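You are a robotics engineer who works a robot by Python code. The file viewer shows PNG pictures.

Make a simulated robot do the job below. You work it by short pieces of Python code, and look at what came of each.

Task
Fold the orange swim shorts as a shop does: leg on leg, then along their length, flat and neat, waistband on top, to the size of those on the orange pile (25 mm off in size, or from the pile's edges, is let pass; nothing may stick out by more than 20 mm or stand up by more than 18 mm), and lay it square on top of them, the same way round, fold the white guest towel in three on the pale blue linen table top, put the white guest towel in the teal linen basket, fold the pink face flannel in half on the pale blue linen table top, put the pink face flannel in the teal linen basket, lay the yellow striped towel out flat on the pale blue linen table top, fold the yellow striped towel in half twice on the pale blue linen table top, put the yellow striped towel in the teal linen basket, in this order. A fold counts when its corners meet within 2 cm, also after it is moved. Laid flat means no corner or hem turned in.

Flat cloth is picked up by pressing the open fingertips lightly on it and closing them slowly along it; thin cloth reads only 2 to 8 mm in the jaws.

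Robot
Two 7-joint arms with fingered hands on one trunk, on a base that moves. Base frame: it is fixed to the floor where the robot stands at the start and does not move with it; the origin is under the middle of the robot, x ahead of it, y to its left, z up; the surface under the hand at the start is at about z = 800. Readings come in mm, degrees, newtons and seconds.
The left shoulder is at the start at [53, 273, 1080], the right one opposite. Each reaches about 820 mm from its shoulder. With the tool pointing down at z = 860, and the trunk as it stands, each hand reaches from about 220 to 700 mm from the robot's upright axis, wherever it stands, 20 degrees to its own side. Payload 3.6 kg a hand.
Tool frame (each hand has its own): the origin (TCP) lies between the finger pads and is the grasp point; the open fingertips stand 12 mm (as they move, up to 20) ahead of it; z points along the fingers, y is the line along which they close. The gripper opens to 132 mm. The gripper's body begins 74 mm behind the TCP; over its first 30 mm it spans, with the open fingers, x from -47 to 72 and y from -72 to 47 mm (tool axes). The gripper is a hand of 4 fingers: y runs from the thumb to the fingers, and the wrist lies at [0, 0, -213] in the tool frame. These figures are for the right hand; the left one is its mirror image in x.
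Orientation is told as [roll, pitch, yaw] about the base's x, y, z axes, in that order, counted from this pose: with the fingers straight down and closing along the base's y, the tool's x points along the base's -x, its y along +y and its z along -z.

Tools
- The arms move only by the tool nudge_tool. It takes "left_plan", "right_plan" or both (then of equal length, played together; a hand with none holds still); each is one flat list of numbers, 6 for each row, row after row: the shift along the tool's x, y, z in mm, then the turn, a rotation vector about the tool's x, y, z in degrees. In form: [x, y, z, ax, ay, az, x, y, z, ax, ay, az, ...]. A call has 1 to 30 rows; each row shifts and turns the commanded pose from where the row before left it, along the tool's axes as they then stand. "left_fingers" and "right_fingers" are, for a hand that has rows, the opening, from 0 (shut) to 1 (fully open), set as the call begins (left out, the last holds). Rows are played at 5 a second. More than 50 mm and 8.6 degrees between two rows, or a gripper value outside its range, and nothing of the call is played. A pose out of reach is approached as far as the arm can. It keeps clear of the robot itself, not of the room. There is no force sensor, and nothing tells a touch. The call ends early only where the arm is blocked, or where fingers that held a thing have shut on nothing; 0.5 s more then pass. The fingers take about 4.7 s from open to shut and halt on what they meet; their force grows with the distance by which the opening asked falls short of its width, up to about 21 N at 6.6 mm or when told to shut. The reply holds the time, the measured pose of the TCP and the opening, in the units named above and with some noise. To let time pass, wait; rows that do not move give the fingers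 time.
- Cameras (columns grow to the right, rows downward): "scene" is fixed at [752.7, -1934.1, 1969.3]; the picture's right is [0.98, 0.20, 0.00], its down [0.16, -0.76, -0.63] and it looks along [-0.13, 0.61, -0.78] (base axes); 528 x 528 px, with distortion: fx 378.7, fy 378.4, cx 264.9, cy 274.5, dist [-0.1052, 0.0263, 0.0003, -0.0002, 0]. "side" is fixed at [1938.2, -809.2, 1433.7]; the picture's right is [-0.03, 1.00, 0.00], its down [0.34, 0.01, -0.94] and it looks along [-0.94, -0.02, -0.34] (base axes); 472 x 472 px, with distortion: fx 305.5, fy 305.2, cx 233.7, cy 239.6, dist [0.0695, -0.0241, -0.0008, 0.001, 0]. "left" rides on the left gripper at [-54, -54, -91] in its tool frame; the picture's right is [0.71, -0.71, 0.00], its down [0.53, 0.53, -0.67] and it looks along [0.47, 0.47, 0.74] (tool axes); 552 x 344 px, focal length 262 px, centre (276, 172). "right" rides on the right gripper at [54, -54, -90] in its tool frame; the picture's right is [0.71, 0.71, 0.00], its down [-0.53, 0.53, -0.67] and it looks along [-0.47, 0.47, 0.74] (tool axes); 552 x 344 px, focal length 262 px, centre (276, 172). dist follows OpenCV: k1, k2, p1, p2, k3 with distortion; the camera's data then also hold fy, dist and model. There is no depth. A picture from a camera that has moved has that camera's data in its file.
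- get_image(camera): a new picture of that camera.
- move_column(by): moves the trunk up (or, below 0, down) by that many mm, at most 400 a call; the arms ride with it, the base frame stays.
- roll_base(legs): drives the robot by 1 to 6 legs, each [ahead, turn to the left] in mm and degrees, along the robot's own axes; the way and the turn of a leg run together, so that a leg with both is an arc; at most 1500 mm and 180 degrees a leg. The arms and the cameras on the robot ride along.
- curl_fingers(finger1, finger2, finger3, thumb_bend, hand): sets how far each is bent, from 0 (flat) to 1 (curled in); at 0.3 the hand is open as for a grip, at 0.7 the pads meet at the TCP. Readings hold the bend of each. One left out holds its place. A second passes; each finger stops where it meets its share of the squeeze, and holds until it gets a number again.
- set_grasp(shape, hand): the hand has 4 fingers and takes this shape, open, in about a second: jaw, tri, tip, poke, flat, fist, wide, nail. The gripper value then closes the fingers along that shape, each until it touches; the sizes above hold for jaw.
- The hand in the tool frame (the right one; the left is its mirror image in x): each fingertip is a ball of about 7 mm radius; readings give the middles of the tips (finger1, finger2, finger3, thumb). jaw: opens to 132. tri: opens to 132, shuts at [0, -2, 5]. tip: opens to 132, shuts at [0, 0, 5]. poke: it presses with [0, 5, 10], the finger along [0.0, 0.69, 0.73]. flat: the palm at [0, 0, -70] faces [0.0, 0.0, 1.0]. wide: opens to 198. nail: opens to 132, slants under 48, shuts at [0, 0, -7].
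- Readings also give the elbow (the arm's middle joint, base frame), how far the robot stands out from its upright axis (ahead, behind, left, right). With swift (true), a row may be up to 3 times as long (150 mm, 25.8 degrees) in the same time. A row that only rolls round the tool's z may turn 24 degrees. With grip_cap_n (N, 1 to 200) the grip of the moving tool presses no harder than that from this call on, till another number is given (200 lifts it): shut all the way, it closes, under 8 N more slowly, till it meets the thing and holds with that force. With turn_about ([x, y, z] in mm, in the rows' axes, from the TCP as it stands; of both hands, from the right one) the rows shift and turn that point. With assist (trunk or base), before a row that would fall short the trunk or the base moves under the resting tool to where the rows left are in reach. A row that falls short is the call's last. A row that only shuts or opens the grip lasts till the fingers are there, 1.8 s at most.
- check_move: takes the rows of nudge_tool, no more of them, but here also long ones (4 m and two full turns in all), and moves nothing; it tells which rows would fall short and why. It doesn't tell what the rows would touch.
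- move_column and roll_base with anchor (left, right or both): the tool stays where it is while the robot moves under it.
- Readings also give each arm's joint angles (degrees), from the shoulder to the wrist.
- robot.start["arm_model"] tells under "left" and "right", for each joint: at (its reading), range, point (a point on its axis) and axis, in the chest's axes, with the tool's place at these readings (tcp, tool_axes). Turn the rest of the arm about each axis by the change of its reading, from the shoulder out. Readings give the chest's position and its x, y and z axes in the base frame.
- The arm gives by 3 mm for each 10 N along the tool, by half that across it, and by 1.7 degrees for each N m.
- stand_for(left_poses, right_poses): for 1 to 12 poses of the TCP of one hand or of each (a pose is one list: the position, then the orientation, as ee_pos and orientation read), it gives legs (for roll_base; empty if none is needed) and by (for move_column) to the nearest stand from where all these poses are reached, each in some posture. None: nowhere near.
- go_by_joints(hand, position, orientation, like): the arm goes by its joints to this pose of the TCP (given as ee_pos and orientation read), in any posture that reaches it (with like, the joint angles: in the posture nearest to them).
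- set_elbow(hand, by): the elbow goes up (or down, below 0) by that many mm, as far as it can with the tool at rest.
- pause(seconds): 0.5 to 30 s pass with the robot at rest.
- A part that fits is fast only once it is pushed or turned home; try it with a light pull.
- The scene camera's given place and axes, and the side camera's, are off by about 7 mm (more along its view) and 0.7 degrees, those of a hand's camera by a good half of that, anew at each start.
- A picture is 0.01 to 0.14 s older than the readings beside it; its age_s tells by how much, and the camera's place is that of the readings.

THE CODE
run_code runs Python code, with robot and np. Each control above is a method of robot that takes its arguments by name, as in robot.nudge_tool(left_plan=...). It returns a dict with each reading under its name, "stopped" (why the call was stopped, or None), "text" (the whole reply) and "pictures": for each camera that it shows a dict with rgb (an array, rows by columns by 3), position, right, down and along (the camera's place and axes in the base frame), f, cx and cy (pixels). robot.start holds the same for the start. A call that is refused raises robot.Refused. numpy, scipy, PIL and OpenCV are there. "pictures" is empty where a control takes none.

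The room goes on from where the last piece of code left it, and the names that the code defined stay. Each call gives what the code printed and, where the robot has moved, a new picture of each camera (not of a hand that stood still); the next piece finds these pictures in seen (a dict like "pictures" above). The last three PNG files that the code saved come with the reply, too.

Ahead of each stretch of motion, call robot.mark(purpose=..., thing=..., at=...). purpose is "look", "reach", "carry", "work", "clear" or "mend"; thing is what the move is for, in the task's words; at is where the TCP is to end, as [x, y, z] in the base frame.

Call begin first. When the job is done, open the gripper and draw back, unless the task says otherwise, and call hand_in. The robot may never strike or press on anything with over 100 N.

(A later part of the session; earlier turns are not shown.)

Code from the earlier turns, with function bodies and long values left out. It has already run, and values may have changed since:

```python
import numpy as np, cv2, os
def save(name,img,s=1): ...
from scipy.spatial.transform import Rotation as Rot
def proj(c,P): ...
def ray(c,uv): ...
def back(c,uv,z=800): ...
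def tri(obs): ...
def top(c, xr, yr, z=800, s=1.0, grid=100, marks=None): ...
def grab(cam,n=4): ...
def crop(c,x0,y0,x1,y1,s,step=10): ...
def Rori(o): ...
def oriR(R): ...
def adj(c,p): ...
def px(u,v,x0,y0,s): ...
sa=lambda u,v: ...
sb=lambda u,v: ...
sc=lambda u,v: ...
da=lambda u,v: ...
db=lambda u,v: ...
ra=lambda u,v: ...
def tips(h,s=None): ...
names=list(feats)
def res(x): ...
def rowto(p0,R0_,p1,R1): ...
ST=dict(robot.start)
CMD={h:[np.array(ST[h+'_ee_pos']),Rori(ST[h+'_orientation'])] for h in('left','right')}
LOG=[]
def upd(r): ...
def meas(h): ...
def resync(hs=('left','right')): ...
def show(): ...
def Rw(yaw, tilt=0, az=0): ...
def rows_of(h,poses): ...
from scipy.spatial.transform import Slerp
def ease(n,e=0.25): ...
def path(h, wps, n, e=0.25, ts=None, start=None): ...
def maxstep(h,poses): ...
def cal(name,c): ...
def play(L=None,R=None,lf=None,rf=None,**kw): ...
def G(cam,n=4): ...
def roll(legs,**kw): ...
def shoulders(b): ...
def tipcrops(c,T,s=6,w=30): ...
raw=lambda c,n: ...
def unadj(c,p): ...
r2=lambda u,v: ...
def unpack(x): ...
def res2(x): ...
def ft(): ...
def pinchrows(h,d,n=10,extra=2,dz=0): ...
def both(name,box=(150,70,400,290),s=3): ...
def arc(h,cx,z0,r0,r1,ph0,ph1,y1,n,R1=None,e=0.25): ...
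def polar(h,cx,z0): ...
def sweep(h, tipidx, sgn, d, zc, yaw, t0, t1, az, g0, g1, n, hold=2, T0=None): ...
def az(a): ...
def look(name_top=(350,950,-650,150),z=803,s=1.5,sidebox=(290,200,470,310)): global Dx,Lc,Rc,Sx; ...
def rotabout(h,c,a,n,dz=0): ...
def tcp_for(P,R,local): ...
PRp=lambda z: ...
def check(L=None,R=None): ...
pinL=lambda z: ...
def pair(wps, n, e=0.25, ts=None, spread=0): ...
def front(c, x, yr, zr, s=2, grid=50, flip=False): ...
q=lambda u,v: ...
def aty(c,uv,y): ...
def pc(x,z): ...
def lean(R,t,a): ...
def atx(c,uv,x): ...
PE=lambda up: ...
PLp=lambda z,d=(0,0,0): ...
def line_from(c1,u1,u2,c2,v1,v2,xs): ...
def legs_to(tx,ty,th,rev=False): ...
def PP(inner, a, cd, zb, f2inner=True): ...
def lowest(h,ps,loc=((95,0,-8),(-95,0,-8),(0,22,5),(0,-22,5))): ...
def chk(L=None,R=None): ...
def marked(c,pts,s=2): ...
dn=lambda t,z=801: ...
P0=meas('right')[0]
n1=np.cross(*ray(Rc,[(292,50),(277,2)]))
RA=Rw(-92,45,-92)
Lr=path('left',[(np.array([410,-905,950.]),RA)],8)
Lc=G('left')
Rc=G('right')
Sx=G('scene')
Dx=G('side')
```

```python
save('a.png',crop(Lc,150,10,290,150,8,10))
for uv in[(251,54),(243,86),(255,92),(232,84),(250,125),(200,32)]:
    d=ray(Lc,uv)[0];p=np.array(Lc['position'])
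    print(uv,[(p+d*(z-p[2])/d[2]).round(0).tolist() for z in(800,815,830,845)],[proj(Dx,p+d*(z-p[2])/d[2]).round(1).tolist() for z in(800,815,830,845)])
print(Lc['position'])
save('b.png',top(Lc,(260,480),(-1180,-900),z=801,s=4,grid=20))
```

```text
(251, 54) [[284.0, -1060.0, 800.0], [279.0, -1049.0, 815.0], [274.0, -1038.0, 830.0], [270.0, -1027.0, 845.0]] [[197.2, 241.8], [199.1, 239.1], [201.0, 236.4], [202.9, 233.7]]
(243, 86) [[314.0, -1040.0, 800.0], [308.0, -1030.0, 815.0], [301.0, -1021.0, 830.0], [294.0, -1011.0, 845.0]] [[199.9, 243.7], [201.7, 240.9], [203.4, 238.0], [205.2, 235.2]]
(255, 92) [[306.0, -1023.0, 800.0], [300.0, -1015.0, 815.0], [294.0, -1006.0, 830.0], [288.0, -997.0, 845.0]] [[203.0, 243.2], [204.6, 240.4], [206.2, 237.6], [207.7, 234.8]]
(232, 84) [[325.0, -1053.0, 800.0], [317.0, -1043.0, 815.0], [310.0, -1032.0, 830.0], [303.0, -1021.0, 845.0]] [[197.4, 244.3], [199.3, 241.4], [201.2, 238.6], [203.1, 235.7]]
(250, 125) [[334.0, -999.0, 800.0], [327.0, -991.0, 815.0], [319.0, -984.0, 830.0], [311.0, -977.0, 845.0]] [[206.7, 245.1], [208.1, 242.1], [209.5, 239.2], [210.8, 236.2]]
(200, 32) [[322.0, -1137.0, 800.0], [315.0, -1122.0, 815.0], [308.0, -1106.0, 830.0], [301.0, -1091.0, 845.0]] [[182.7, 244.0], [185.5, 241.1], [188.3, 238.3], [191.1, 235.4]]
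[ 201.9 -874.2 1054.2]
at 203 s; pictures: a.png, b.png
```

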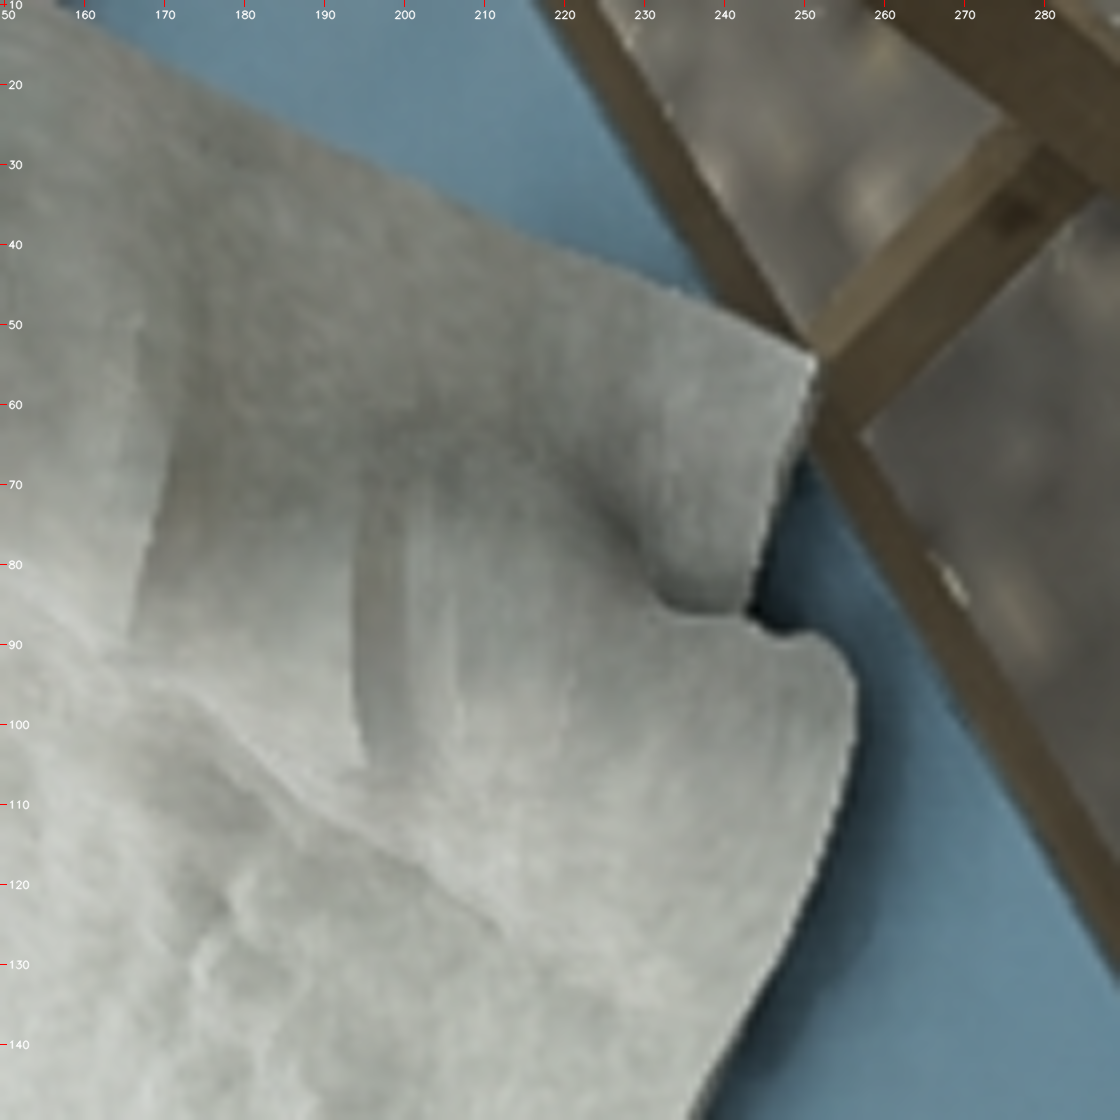

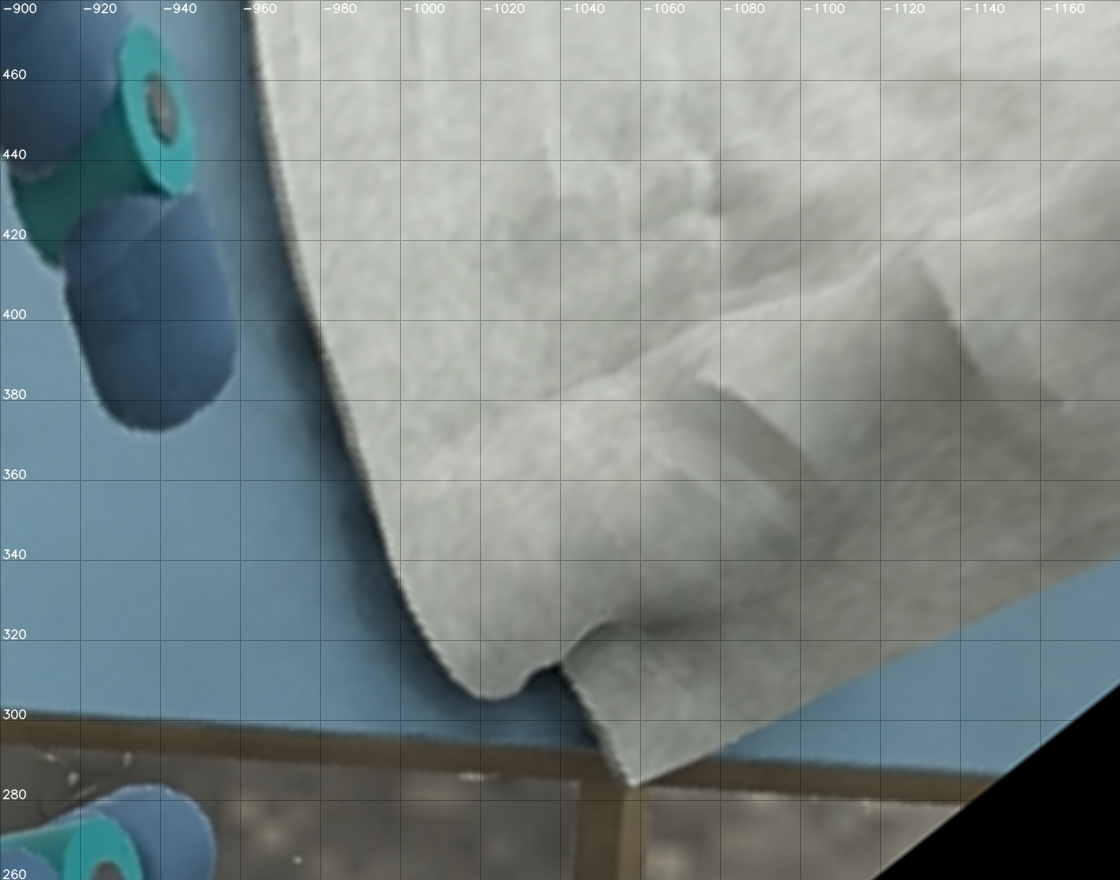

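```python
LcA=Lc
for t in(35,30,25):
    RB=Rw(-3,t,-3)
    Lr=path('left',[(np.array([250,-985,900.]),Slerp([0,1],Rot.from_matrix([CMD['left'][1],RB]))(0.7).as_matrix()),(np.array([256,-1055,852.]),RB)],18)
    print(t,check(Lr+[(np.array([303,-1060,824.]),RB)]))
    chk(Lr[::2]+[(np.array([303,-1060,824.]),RB)])
```

```text
left n 19 max step 54.9 5.8
STEP TOO LONG
left hand would fall short: row 6, 7, 8, 9, 10, 11, 12, 13, 14, 15, 16, 17 (row 6: joint 4, 6 at its end (1 is at the shoulder); short by 4.0 mm and 3.0 degrees; another posture of the arm reaches the last pose; with assist the robot looks for a place from which the rows are in reach)
35 False
left hand would fall short: row 4, 5, 6, 7, 8, 9 (row 4: joint 4, 6 at its end (1 is at the shoulder); short by 14.0 mm and 9.0 degrees; another posture of the arm reaches the last pose; with assist the robot looks for a place from which the rows are in reach)
left fingertips at the last pose, as now bent (base frame): [[376.0, -1063.0, 884.0], [308.0, -1033.0, 821.0], [220.0, -1055.0, 778.0], [305.0, -1087.0, 821.0]]
left n 19 max step 54.9 5.7
STEP TOO LONG
left hand would fall short: row 5, 6, 7, 8, 9, 10, 11, 12, 13, 14, 15, 16, 17, 18, 19 (row 5: joint 4 at its end (1 is at the shoulder); short by 6.0 mm and 5.0 degrees; another posture of the arm reaches the last pose; with assist the robot looks for a place from which the rows are in reach)
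30 False
left hand would fall short: row 3, 4, 5, 6, 7, 8, 9, 10 (row 3: joint 4 at its end (1 is at the shoulder); short by 6.0 mm and 5.0 degrees; another posture of the arm reaches the last pose; with assist the robot looks for a place from which the rows are in reach)
left fingertips at the last pose, as now bent (base frame): [[336.0, -1065.0, 912.0], [311.0, -1033.0, 823.0], [255.0, -1053.0, 742.0], [306.0, -1087.0, 822.0]]
left n 19 max step 54.9 6.0
STEP TOO LONG
left hand would fall short: row 5, 6, 7, 8, 9, 10, 11, 12, 13, 14, 15, 16, 17, 18, 19 (row 5: joint 4 at its end (1 is at the shoulder); short by 6.0 mm and 5.0 degrees; another posture of the arm reaches the last pose; with assist the robot looks for a place from which the rows are in reach)
25 False
left hand would fall short: row 3, 4, 5, 6, 7, 8, 9, 10 (row 3: joint 4 at its end (1 is at the shoulder); short by 6.0 mm and 5.0 degrees; another posture of the arm reaches the last pose; with assist the robot looks for a place from which the rows are in reach)
left fingertips at the last pose, as now bent (base frame): [[296.0, -1064.0, 918.0], [312.0, -1033.0, 827.0], [294.0, -1052.0, 729.0], [305.0, -1087.0, 823.0]]
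at 203 s; pictures: scene, side
```

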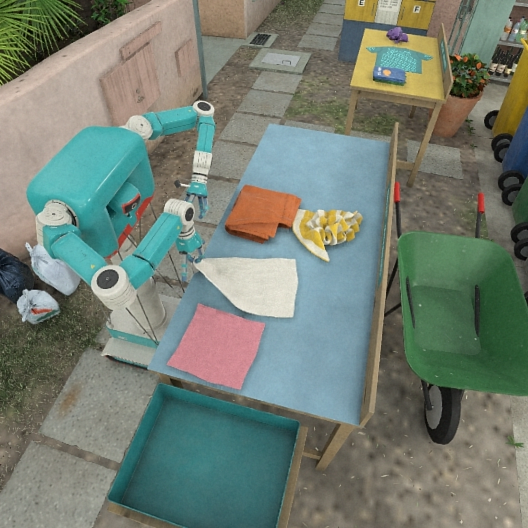

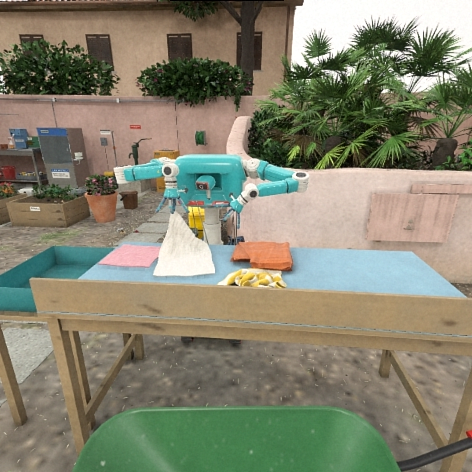

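```python
def SL(A,B,u):return Slerp([0,1],Rot.from_matrix([A,B]))(u).as_matrix()
R0=CMD['left'][1]
for t in(35,28):
  RB=Rw(-3,t,-3)
  for mid,u in(((280,-1010,895),0.35),((275,-1035,880),0.5)):
    Lr=path('left',[(np.array(mid,float),SL(R0,RB,u)),(np.array([266,-1056,850.]),RB)],18)
    print(t,mid,lowest('left',Lr));print(check(Lr+[(np.array([303,-1060,824.]),RB)]))
```

```text
35 (280, -1010, 895) 759.5154398859186
left n 19 max step 45.4 6.9
left hand would fall short: row 19 (row 19: the arm would meet the robot's body; short by 23.0 mm and 0.0 degrees; the last pose is in reach with the trunk moved by -50.0 mm; with assist the robot looks for a place from which the rows are in reach)
False
35 (275, -1035, 880) 760.1472247234752
left n 19 max step 45.4 6.9
left hand would fall short: row 19 (row 19: the arm would meet the robot's body; short by 23.0 mm and 0.0 degrees; the last pose is in reach with the trunk moved by -50.0 mm; with assist the robot looks for a place from which the rows are in reach)
False
28 (280, -1010, 895) 779.6202927228993
left n 19 max step 45.4 8.0
left hand would fall short: row 16, 17, 18, 19 (row 16: the arm would meet the robot's body; short by 3.0 mm and 6.0 degrees; the last pose is in reach with the trunk moved by -150.0 mm; with assist the robot looks for a place from which the rows are in reach)
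False
28 (275, -1035, 880) 780.5594364192216
left n 19 max step 45.4 8.0
left hand would fall short: row 16, 17, 18, 19 (row 16: the arm would meet the robot's body; short by 2.0 mm and 5.0 degrees; the last pose is in reach with the trunk moved by -150.0 mm; with assist the robot looks for a place from which the rows are in reach)
False
at 203 s; pictures: scene, side
```

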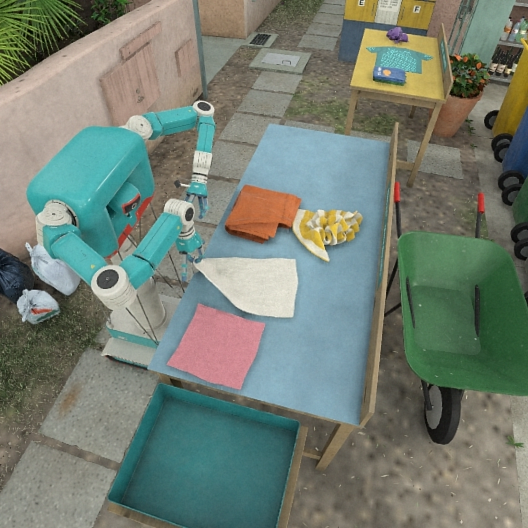

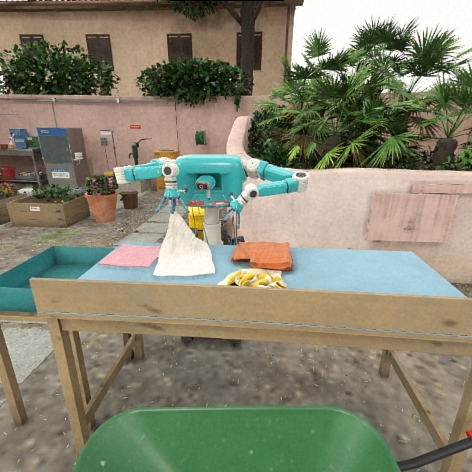

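```python
for yaw,t,a in((-3,42,-3),(-3,48,-3),(-3,40,-15),(5,42,-10),(10,45,-5)):
    RB=Rw(yaw,t,a)
    Lr=path('left',[(np.array((280,-1010,895.)),SL(R0,RB,.35)),(np.array([268,-1056,848.]),RB)],18)
    print(yaw,t,a);check(Lr+[(np.array([303,-1060,824.]),RB)])
```

```text
-3 42 -3
left n 19 max step 42.6 9.8
STEP TOO LONG
left hand would fall short: row 14, 15, 16, 17, 18, 19 (row 14: the arm would meet the robot's body; short by 5.0 mm and 9.0 degrees; the last pose is in reach with the trunk moved by -250.0 mm; with assist the robot looks for a place from which the rows are in reach)
-3 48 -3
left n 19 max step 42.6 11.2
STEP TOO LONG
left hand would fall short: row 11, 12, 13, 14, 15, 16, 17, 18, 19 (row 11: joint 6 at its end (1 is at the shoulder); short by 8.0 mm and 12.0 degrees; the last pose is in reach with the trunk moved by -300.0 mm; with assist the robot looks for a place from which the rows are in reach)
-3 40 -15
left n 19 max step 42.6 9.0
STEP TOO LONG
left hand would fall short: row 14, 15, 16, 17, 18, 19 (row 14: the arm is stretched; short by 2.0 mm and 4.0 degrees; the last pose is in reach with the trunk moved by -300.0 mm; with assist the robot looks for a place from which the rows are in reach)
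5 42 -10
left n 19 max step 42.6 7.0
every row is in reach
10 45 -5
left n 19 max step 42.6 5.7
every row is in reach
at 203 s; pictures: scene, side
```

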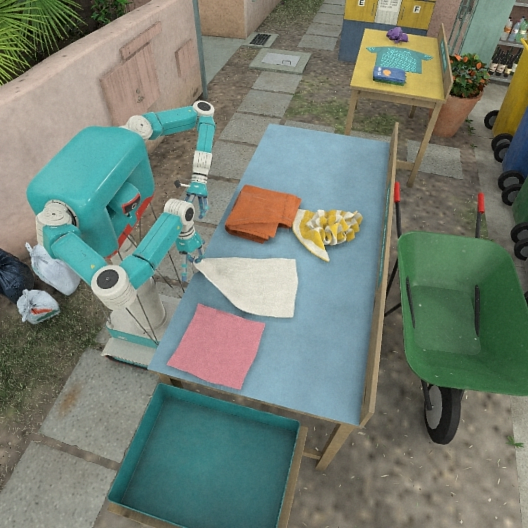

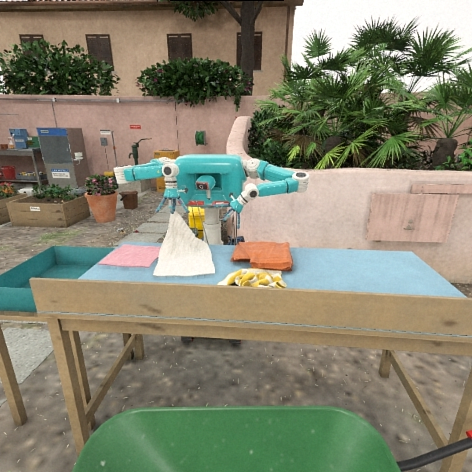

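```python
def edge_x(y):return 375+(y-101)*(375-273)/(101+1496)
def clear_table(ps,loc=((95,0,-8),(-95,0,-8),(0,22,5),(0,-22,5))):
    m=1e9
    for p,R in ps:
        for l in loc:
            q=p+R@np.array(l,float);dx=edge_x(q[1])-q[0];dz=q[2]-797
            m=min(m,(np.hypot(max(dx,0),max(dz,0)) if (dx>0 or dz>0) else max(dx,dz))-7)
    return m
RB=Rw(10,45,-5)
Lr=path('left',[(np.array((272,-1005,897.)),SL(R0,RB,.35)),(np.array([268,-1056,848.]),RB)],18)
print(clear_table(Lr),RB.round(2))
print([ (p+R@np.array([-95,0,-8])).round(0).tolist() for p,R in Lr[5::2]])
if check(Lr) and clear_table(Lr)>12:
    play(Lr,None,lf=26/132);show();print(tips('left',ST))
    Lc=G('left');Dx=G('side')
    save('a.png',crop(Lc,0,0,552,344,2,20));save('b.png',crop(Dx,165,205,225,265,16,5))
```

```text
40.71459328345008 [[-0.6  0.2  0.8]
 [-0.2  0.9 -0.4]
 [-0.8 -0.4 -0.5]]
[[296.0, -1044.0, 982.0], [306.0, -1052.0, 970.0], [313.0, -1055.0, 958.0], [317.0, -1054.0, 947.0], [319.0, -1049.0, 938.0], [317.0, -1041.0, 931.0], [316.0, -1035.0, 928.0]]
left n 18 max step 25.0 5.4
every row is in reach
left [268.8, -1055.5, 848.6] [-38.3, -53.1, 17.9] err [0.8 0.5 0.6] w 27.2 q [70.1, 9.2, -112.6, 118.4, -6.5, -98.8, -128.4] elb [279.9, -769.0, 1055.7]
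right [359.7, -1175.0, 1007.6] [4.1, -0.2, -93.7] err [-0.3  0.   0.2] w 6.3 q [77.8, 48.0, -61.9, 112.5, 86.0, -96.6, 79.9] elb [245.1, -1437.0, 1185.0]
t 209.6 base [-57.0, -1000.9, -2.7] chest [-46.2, -1006.5, 1182.6] [-455.0, 220.0]
[[  240.6  -998.9   915.7]
 [  284.7 -1044.2   845. ]
 [  287.8 -1108.9   771.1]
 [  260.  -1071.5   857.5]]
at 210 s; pictures: scene, left, side, a.png, b.png
```

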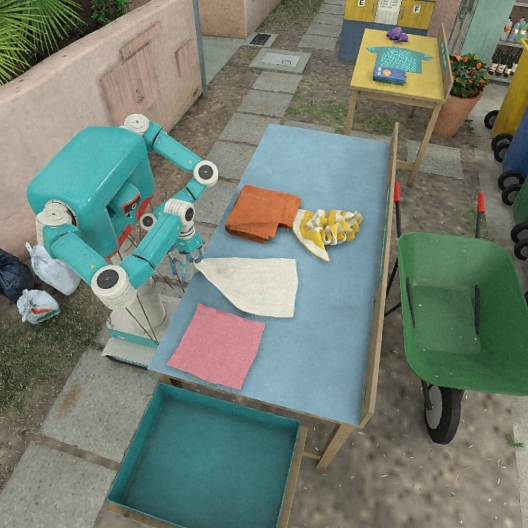

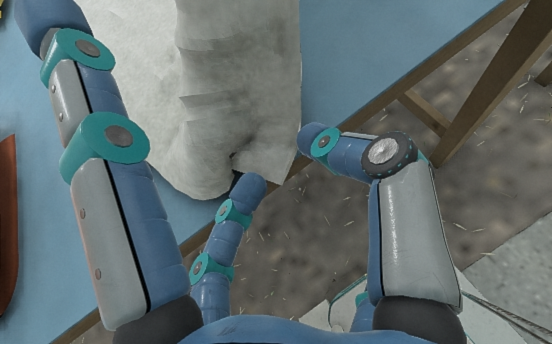

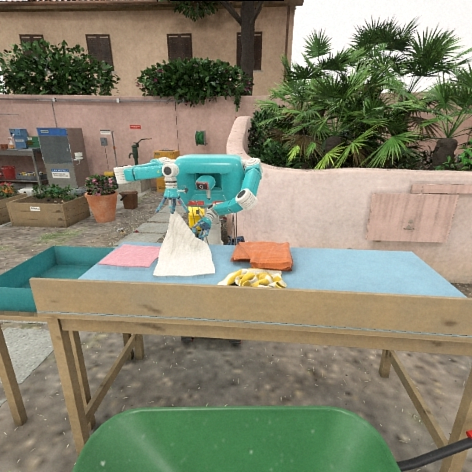

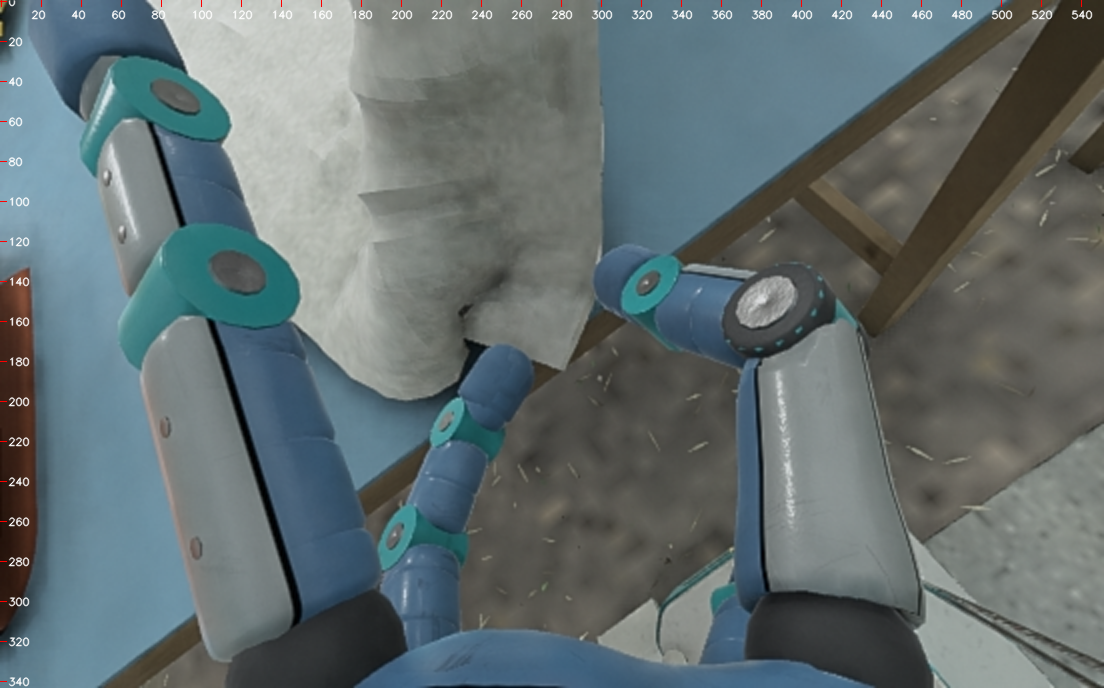

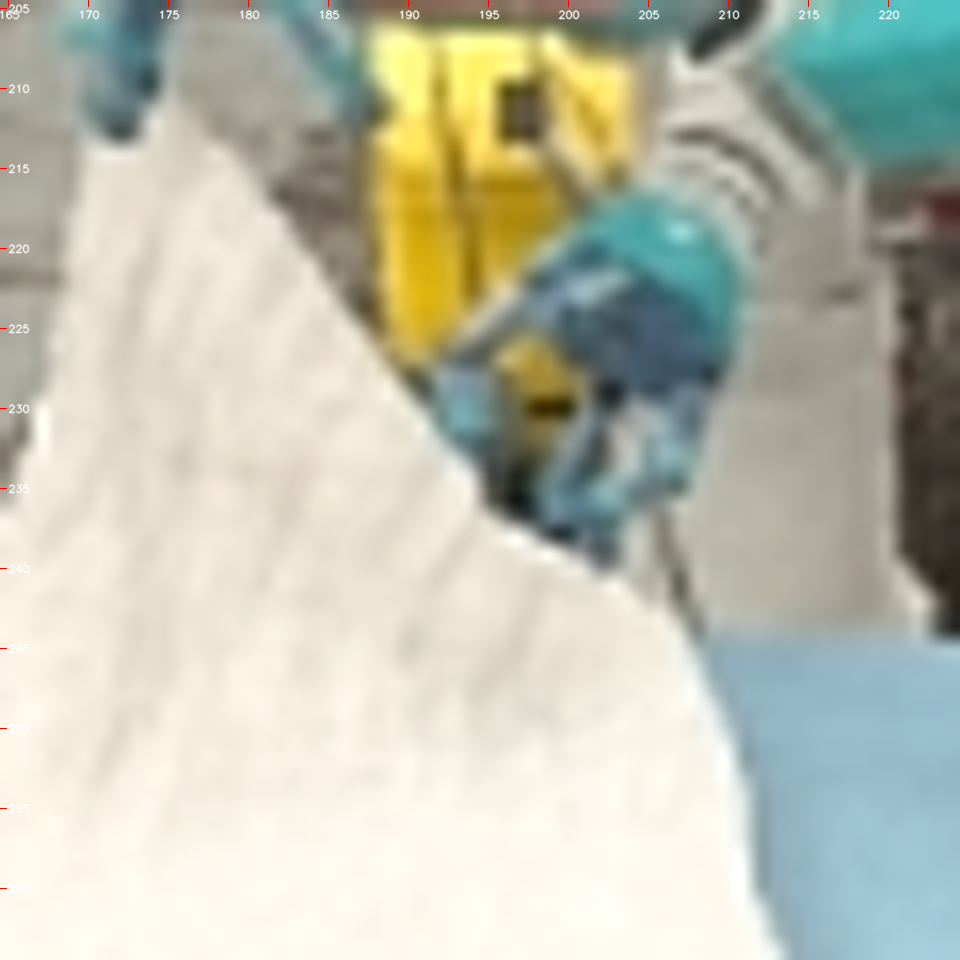

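```python
R0=np.diag([-1.,1.,-1.])
import types
used=set()
for k,f in list(globals().items()):
    if isinstance(f,types.FunctionType) and f.__globals__ is globals():
        def names(co):
            s=set(co.co_names)
            for c in co.co_consts:
                if isinstance(c,types.CodeType):s|=names(c)
            return s
        used|={n for n in names(f.__code__) if n in globals() and not isinstance(globals()[n],(types.FunctionType,types.ModuleType))}
print(sorted(used))
print(meas('left')[1].round(2),CMD['left'][1].round(2),meas('right')[1].round(2),CMD['right'][1].round(2));print(tips('left',ST))
Cn,e_=tri([(LcA,(251,54)),(Lc,(282,184))]);print('corner',Cn,e_)
print('pleat',tri([(LcA,(243,86)),(Lc,(233,169))]))
n1=np.cross(*ray(LcA,[(251,54),(230,44)]))
for uv in[(290,163),(297,143),(301,110),(300,60),(298,2)]:
    d=ray(Lc,uv)[0];p=np.array(Lc['position']);print(uv,(p+d*(n1@(np.array(LcA['position'])-p))/(n1@d)).round(0))
print('table edge',back(Lc,[(340,123),(180,243),(500,2)],797).round(0),[round(edge_x(y)) for y in(-1000,-1100,-1200)])
save('a.png',crop(Lc,190,100,330,220,8,10))
```

```text
['C0', 'CAL', 'CMD', 'Dx', 'F', 'LOG', 'Lc', 'PIC', 'PchipInterpolator', 'R0_', 'RB', 'RE', 'Rc', 'Rot', 'RpL', 'RpR', 'ST', 'Slerp', 'Sx', 'VIEW', 'ci', 'cn', 'ez', 'feats', 'hv', 'known', 'nm', 'robot', 'sig', 'st', 'tL', 'tR', 'tipobs']
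[[ 0.3  0.6  0.7]
 [-0.6  0.7 -0.4]
 [-0.8 -0.3  0.6]] [[-0.6  0.2  0.8]
 [-0.2  0.9 -0.4]
 [-0.8 -0.4 -0.5]] [[-0.1  0.9 -0.4]
 [ 0.6 -0.3 -0.8]
 [-0.8 -0.3 -0.5]] [[ 0.1  1.   0.1]
 [ 1.  -0.1 -0. ]
 [-0.   0.1 -1. ]]
[[  240.6  -998.9   915.7]
 [  284.7 -1044.2   845. ]
 [  287.8 -1108.9   771.1]
 [  260.  -1071.5   857.5]]
corner [  279.5 -1050.8   811.6] [0.8, 0.8]
pleat (array([  308.6, -1032.1,   812.2]), [0.2, 0.2])
(290, 163) [  286. -1063.   812.]
(297, 143) [  290. -1073.   817.]
(301, 110) [  296. -1085.   833.]
(300, 60) [  301. -1096.   859.]
(298, 2) [  305. -1104.   881.]
table edge [[  291. -1105.   797.]
 [  300.  -969.   797.]
 [  284. -1229.   797.]] [305, 298, 292]
at 210 s; pictures: a.png
```

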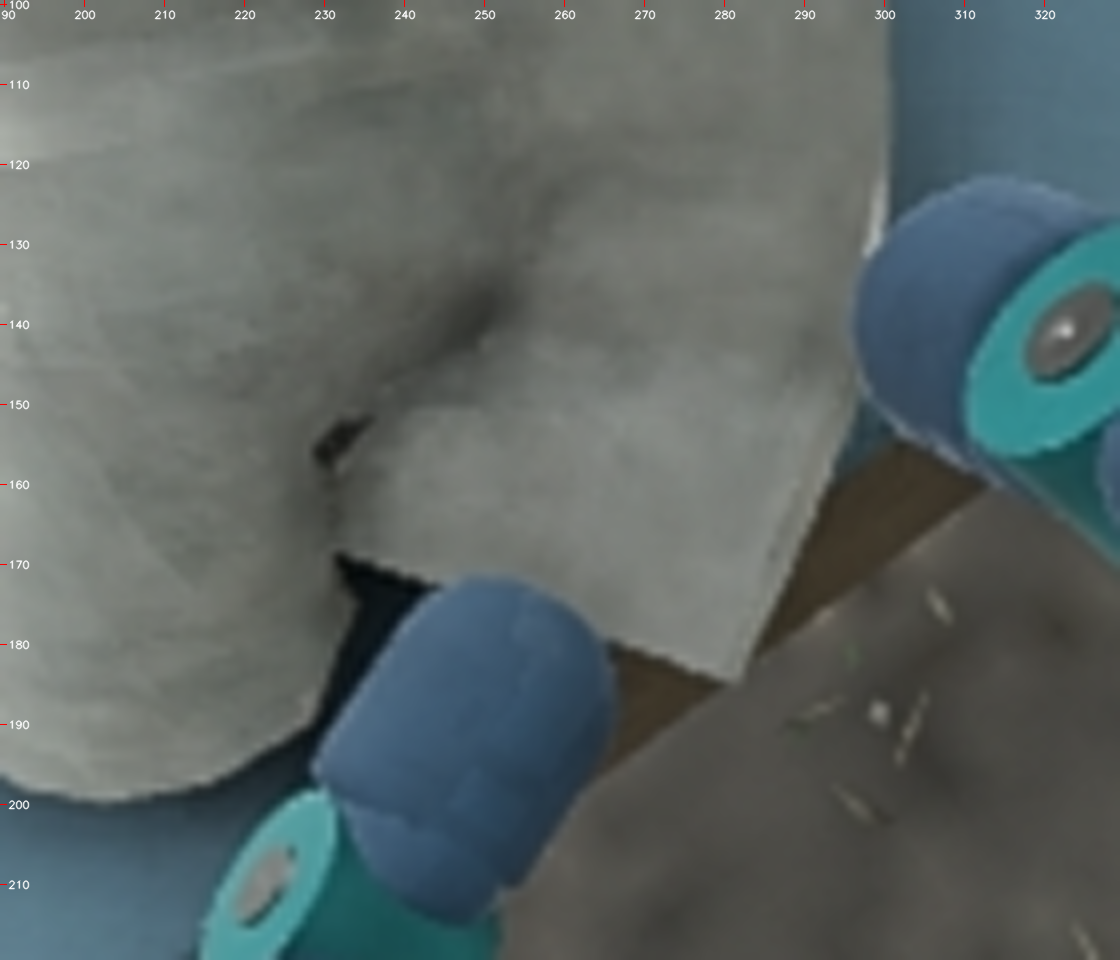

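```python
RB=np.diag([-1.,1.,-1.])
def Rori(o,_B=np.diag([-1.,1.,-1.])): return Rot.from_euler('xyz',o,degrees=True).as_matrix()@_B
np.set_printoptions(precision=2,suppress=True)
print(meas('left')[1],CMD['left'][1],meas('right')[1]);print(tips('left',ST))
print({k:v for k,v in ST.items() if 'allow' in k})
RC=Rw(90-25,55,-25);print(RC)
Q=np.array([294,-1055,814.])
PQ=lambda q:(tcp_for(q,RC,[0,0,5]),RC)
Lr=path('left',[PQ(Q+np.array([-36,8,4]))],14)
Lr2=path('left',[PQ(Q)],6,start=Lr[-1])
print(clear_table(Lr+Lr2,((95,0,-8),(-95,0,-8),(0,17,5),(0,-17,5))),check(Lr+Lr2))
print([(Lr2[-1][0]+RC@np.array(l)).round(0) for l in((95,0,-8),(-95,0,-8),(0,17,5),(0,-17,5))])
print([(p+R@np.array([0,20,5])).round(0).tolist() for p,R in Lr[1::2]])
```

```text
[[-0.57  0.23  0.79]
 [-0.18  0.9  -0.4 ]
 [-0.8  -0.37 -0.47]] [[-0.57  0.23  0.79]
 [-0.19  0.9  -0.4 ]
 [-0.8  -0.37 -0.47]] [[ 0.06  1.    0.07]
 [ 1.   -0.06 -0.01]
 [-0.    0.07 -1.  ]]
[[  317.06 -1036.1    924.82]
 [  277.07 -1040.32   838.81]
 [  207.57 -1070.27   776.08]
 [  267.95 -1075.21   853.38]]
{"left joints allow a turn about the tool's z of": [60.0, -270.0], "right joints allow a turn about the tool's z of": [60.0, -280.0]}
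[[-0.42 -0.52  0.74]
 [-0.91  0.24 -0.35]
 [ 0.   -0.82 -0.57]]
left n 20 max step 7.2 5.5
every row is in reach
9.554965331456415 True
[array([  244., -1137.,   821.]), array([ 324., -964.,  821.]), array([  285., -1051.,   800.]), array([  303., -1059.,   828.])]
[[274.0, -1039.0, 834.0], [269.0, -1039.0, 827.0], [264.0, -1039.0, 821.0], [259.0, -1039.0, 815.0], [254.0, -1040.0, 809.0], [250.0, -1041.0, 804.0], [248.0, -1042.0, 802.0]]
at 210 s; pictures: scene, side
```

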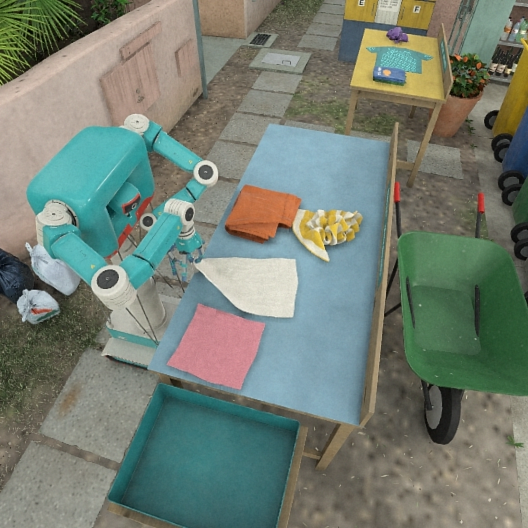

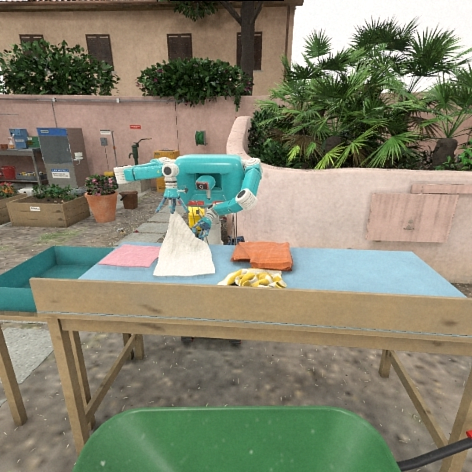

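```python
robot.mark(purpose='mend',thing='white guest towel',at=list(PQ(Q)[0]))
Lr=path('left',[PQ(Q+np.array([-34,8,3])),PQ(Q)],18,ts=[12,18])
print(check(Lr),clear_table(Lr,((95,0,-8),(-95,0,-8),(0,17,5),(0,-17,5))))
play(Lr,None,lf=20/132);show();print(tips('left',ST))
Lc=G('left');save('a.png',crop(Lc,160,60,400,260,5,10))
print(proj(Lc,[Cn,[308.6,-1032,812],[290,-1073,817]]))
```

```text
left n 18 max step 8.3 6.4
every row is in reach
True 9.554965331456415
left [290.2, -1052.3, 817.8] [-54.8, 0.1, 65.2] err [-0.09  0.97  0.93] w 20.7 q [47.7, 16.3, -93.6, 113.8, -12.8, -87.4, -89.1] elb [223.1, -701.1, 969.1]
right [359.5, -1174.8, 1007.7] [4.1, -0.2, -93.7] err [-0.5  0.2  0.3] w 6.3 q [77.8, 48.0, -61.9, 112.5, 86.0, -96.6, 79.9] elb [245.1, -1437.0, 1185.0]
t 213.5 base [-57.0, -1000.9, -2.7] chest [-46.3, -1006.5, 1182.9] [-455.0, 220.0]
[[  323.74  -966.55   821.78]
 [  285.45 -1050.25   801.62]
 [  244.67 -1134.91   822.55]
 [  303.02 -1058.2    829.14]]
[[267.83 195.5 ]
 [237.53 125.78]
 [311.96 177.96]]
at 214 s; pictures: scene, left, side, a.png
```

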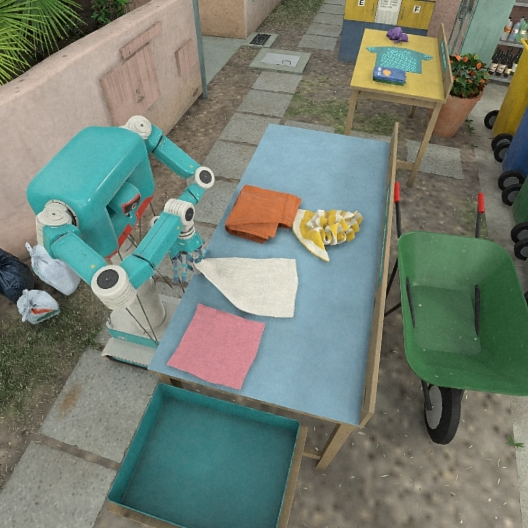

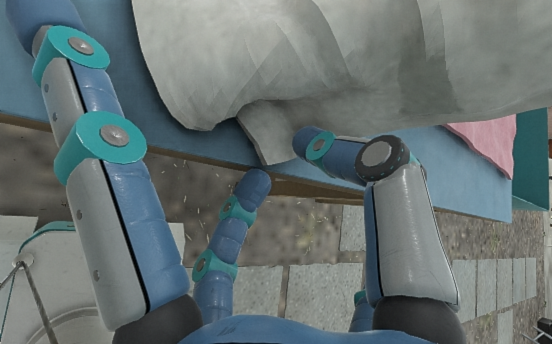

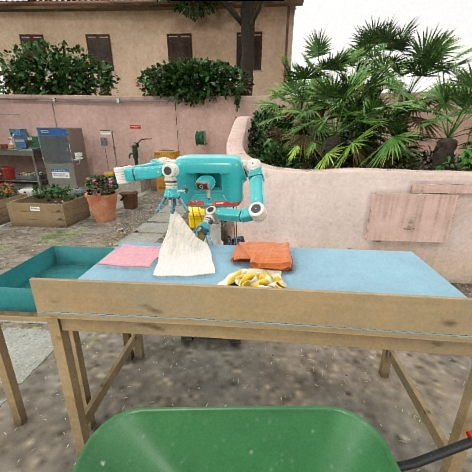

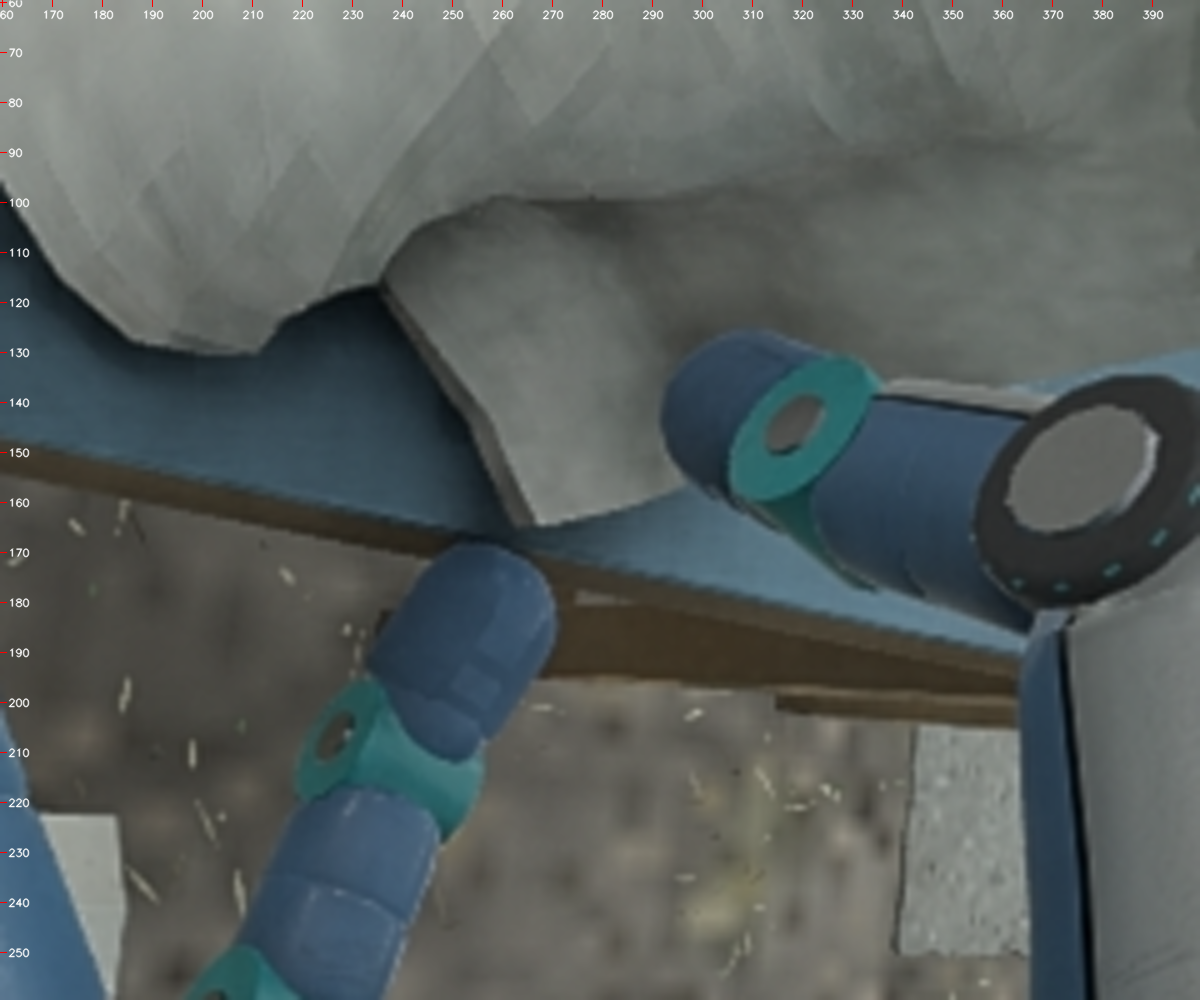

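```python
LcB=seen_prev=None
LcC=Lc
# second view: rebuild from its pose
LcB=[r for r in LOG if abs(r['t']-209.6)<0.2][-1]
def cam_at(c,h,r,ref):
    pA,RA_=np.array(ref[h+'_ee_pos']),Rori(ref[h+'_orientation']);pB,RB_=np.array(r[h+'_ee_pos']),Rori(r[h+'_orientation'])
    M=RB_@RA_.T;o=dict(c);o['position']=pB+M@(np.array(c['position'])-pA)
    for k in('right','down','along'):o[k]=M@np.array(c[k])
    return o
LcB=cam_at(LcC,'left',LcB,ST)
for nm_,a_,b_,c_ in(('corner',(251,54),(282,184),(265.5,164.5)),('pleat',(243,86),(233,169),(236,116.5))):
    print(nm_,tri([(LcA,a_),(LcB,b_)]),tri([(LcA,a_),(LcC,c_)]),tri([(LcB,b_),(LcC,c_)]))
print(LcA['position'],LcB['position'],LcC['position'])
print('edge',back(LcC,[(170,150),(250,165),(350,187)],797))
for z in(802,806,810,814):print(z,back(LcC,[(265.5,164.5),(236,116.5),(295,157)],z).round(0).tolist())
Rc=G('right');Dx=G('side');save('b.png',crop(Dx,165,205,225,265,16,5))
```

```text
corner (array([  279.74, -1050.98,   811.46]), [0.7, 0.7]) (array([  302.95, -1095.27,   745.07]), [3.9, 3.9]) (array([  289.81, -1052.12,   800.41]), [6.1, 6.1])
pleat (array([  308.8 , -1032.2 ,   812.13]), [0.0, 0.0]) (array([  311.42, -1032.65,   810.13]), [1.9, 1.9]) (array([  312.45, -1031.85,   808.47]), [1.3, 1.3])
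[ 201.92 -874.17 1054.23] [  219.53 -1059.16   957.12] [ 277.73 -982.51  913.68]
edge [[  295.64 -1008.83   797.  ]
 [  294.55 -1048.24   797.  ]
 [  290.15 -1127.4    797.  ]]
802 [[295.0, -1054.0, 802.0], [316.0, -1036.0, 802.0], [302.0, -1073.0, 802.0]]
806 [[295.0, -1052.0, 806.0], [315.0, -1034.0, 806.0], [301.0, -1070.0, 806.0]]
810 [[294.0, -1049.0, 810.0], [313.0, -1032.0, 810.0], [300.0, -1067.0, 810.0]]
814 [[293.0, -1047.0, 814.0], [312.0, -1030.0, 814.0], [300.0, -1064.0, 814.0]]
at 214 s; pictures: b.png
```

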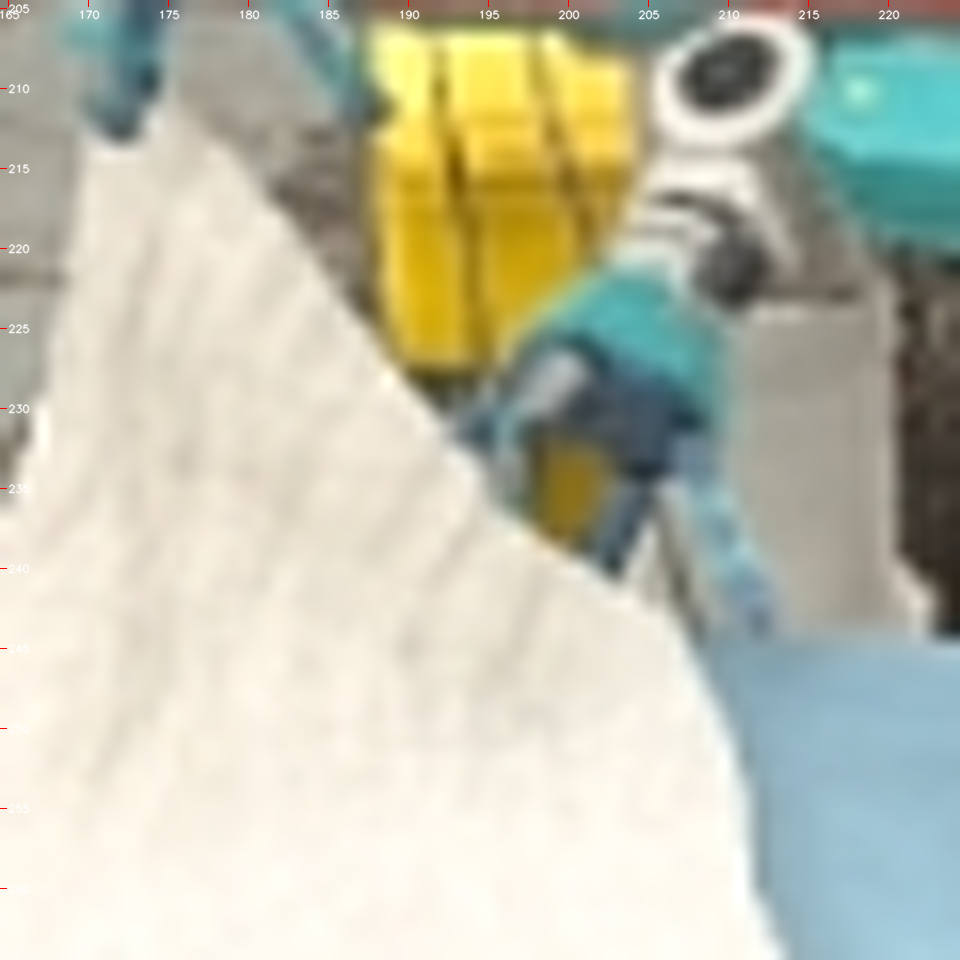

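```python
Lr=path('left',[PQ(Q+np.array([-6,0,-5]))],5)
Rr=path('right',[(CMD['right'][0]+np.array([-6,0,14]),CMD['right'][1])],5)
if check(Lr,Rr):
    play(Lr,Rr);show();print(tips('left',ST))
    Lc=G('left');save('a.png',crop(Lc,160,60,400,260,5,10))
```

```text
left n 5 max step 1.8 0.0
right n 5 max step 3.5 0.0
every row is in reach
left [284.9, -1052.3, 812.6] [-54.9, 0.1, 65.2] err [0.61 0.97 0.73] w 20.7 q [47.0, 15.9, -94.5, 113.4, -13.9, -87.6, -88.6] elb [220.0, -702.0, 966.0]
right [354.7, -1174.6, 1022.1] [4.1, -0.1, -93.8] err [0.7 0.4 0.7] w 6.3 q [79.0, 48.5, -60.8, 113.5, 87.9, -97.9, 80.9] elb [245.1, -1437.9, 1193.1]
t 215.5 base [-57.0, -1000.9, -2.7] chest [-46.0, -1006.5, 1182.9] [-455.0, 220.0]
[[  318.43  -966.55   816.57]
 [  279.65 -1049.57   796.71]
 [  239.36 -1134.91   817.34]
 [  297.7  -1058.19   823.96]]
at 216 s; pictures: scene, right, left, side, a.png
```

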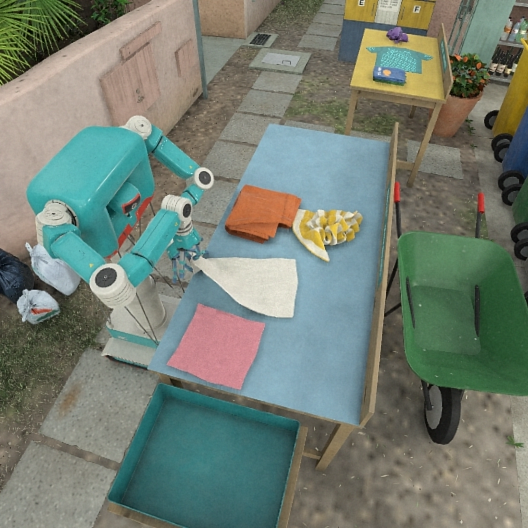

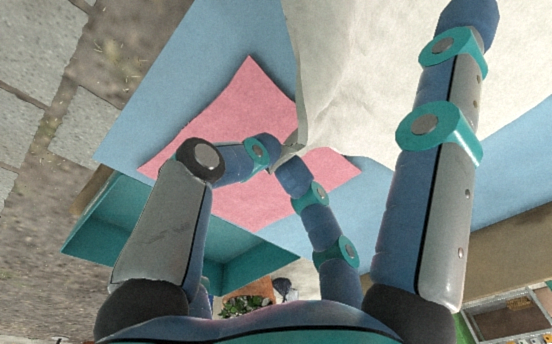

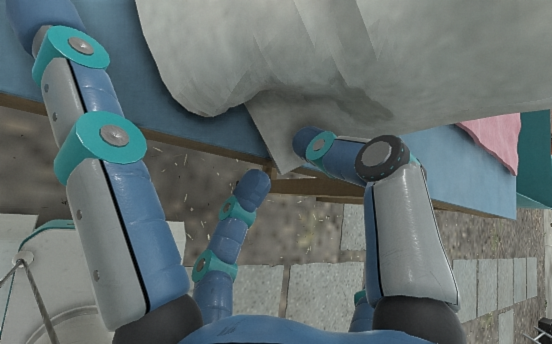

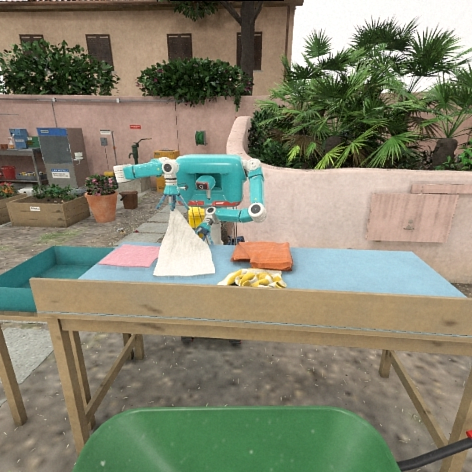

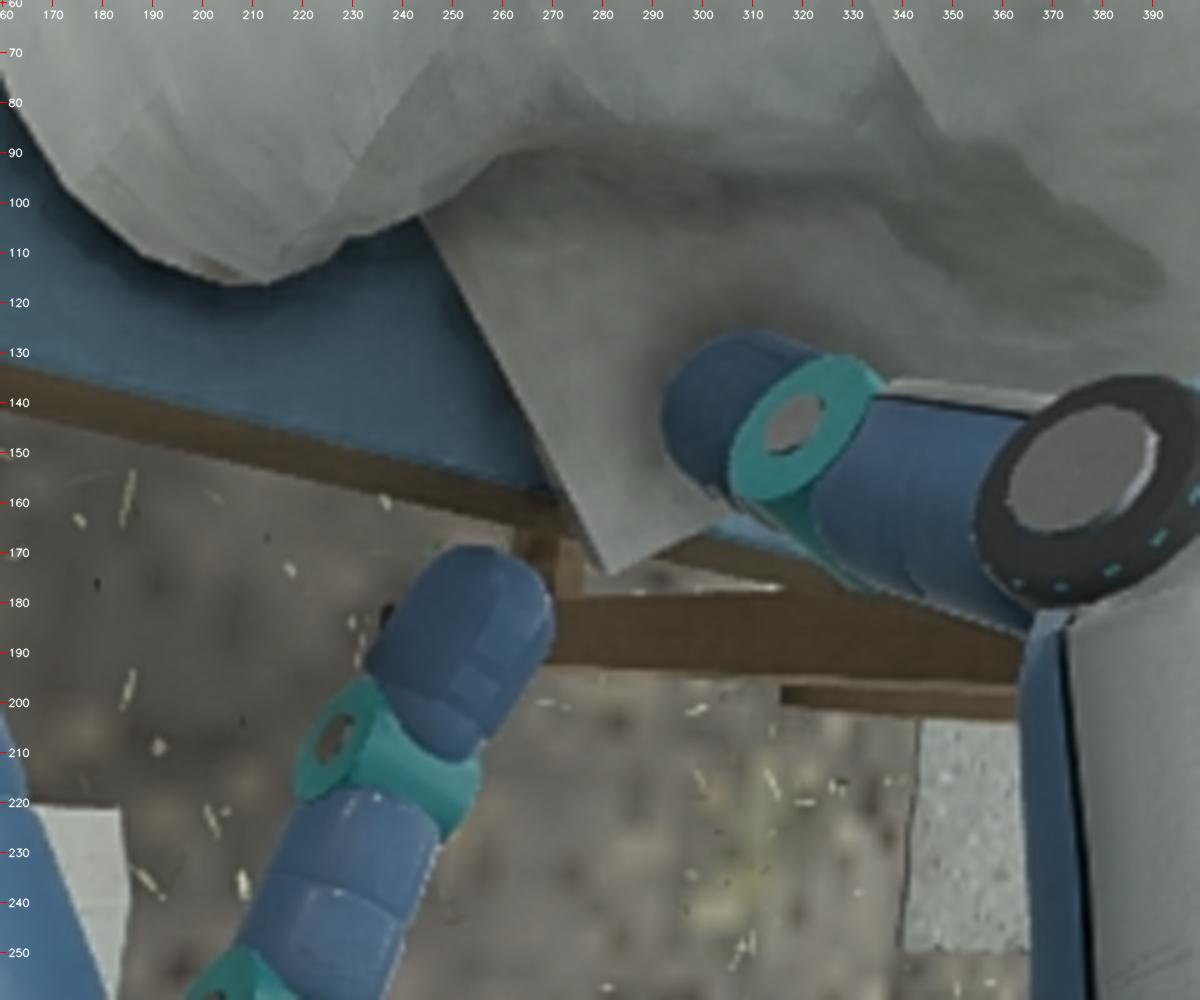

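```python
for z in(808,812,816,820):print(z,back(Lc,[(281.5,174),(244,103),(303,164)],z).round(0).tolist())
Dx=G('side');Sx=G('scene')
print(proj(Lc,[[298,-1058,814],[300,-1060,816]]))
```

```text
808 [[285.0, -1057.0, 808.0], [314.0, -1034.0, 808.0], [292.0, -1070.0, 808.0]]
812 [[284.0, -1054.0, 812.0], [312.0, -1032.0, 812.0], [291.0, -1067.0, 812.0]]
816 [[284.0, -1051.0, 816.0], [310.0, -1030.0, 816.0], [290.0, -1063.0, 816.0]]
820 [[283.0, -1048.0, 820.0], [309.0, -1028.0, 820.0], [289.0, -1060.0, 820.0]]
[[292.88 145.87]
 [299.17 141.89]]
at 216 s; pictures: none, as the robot has not moved
```

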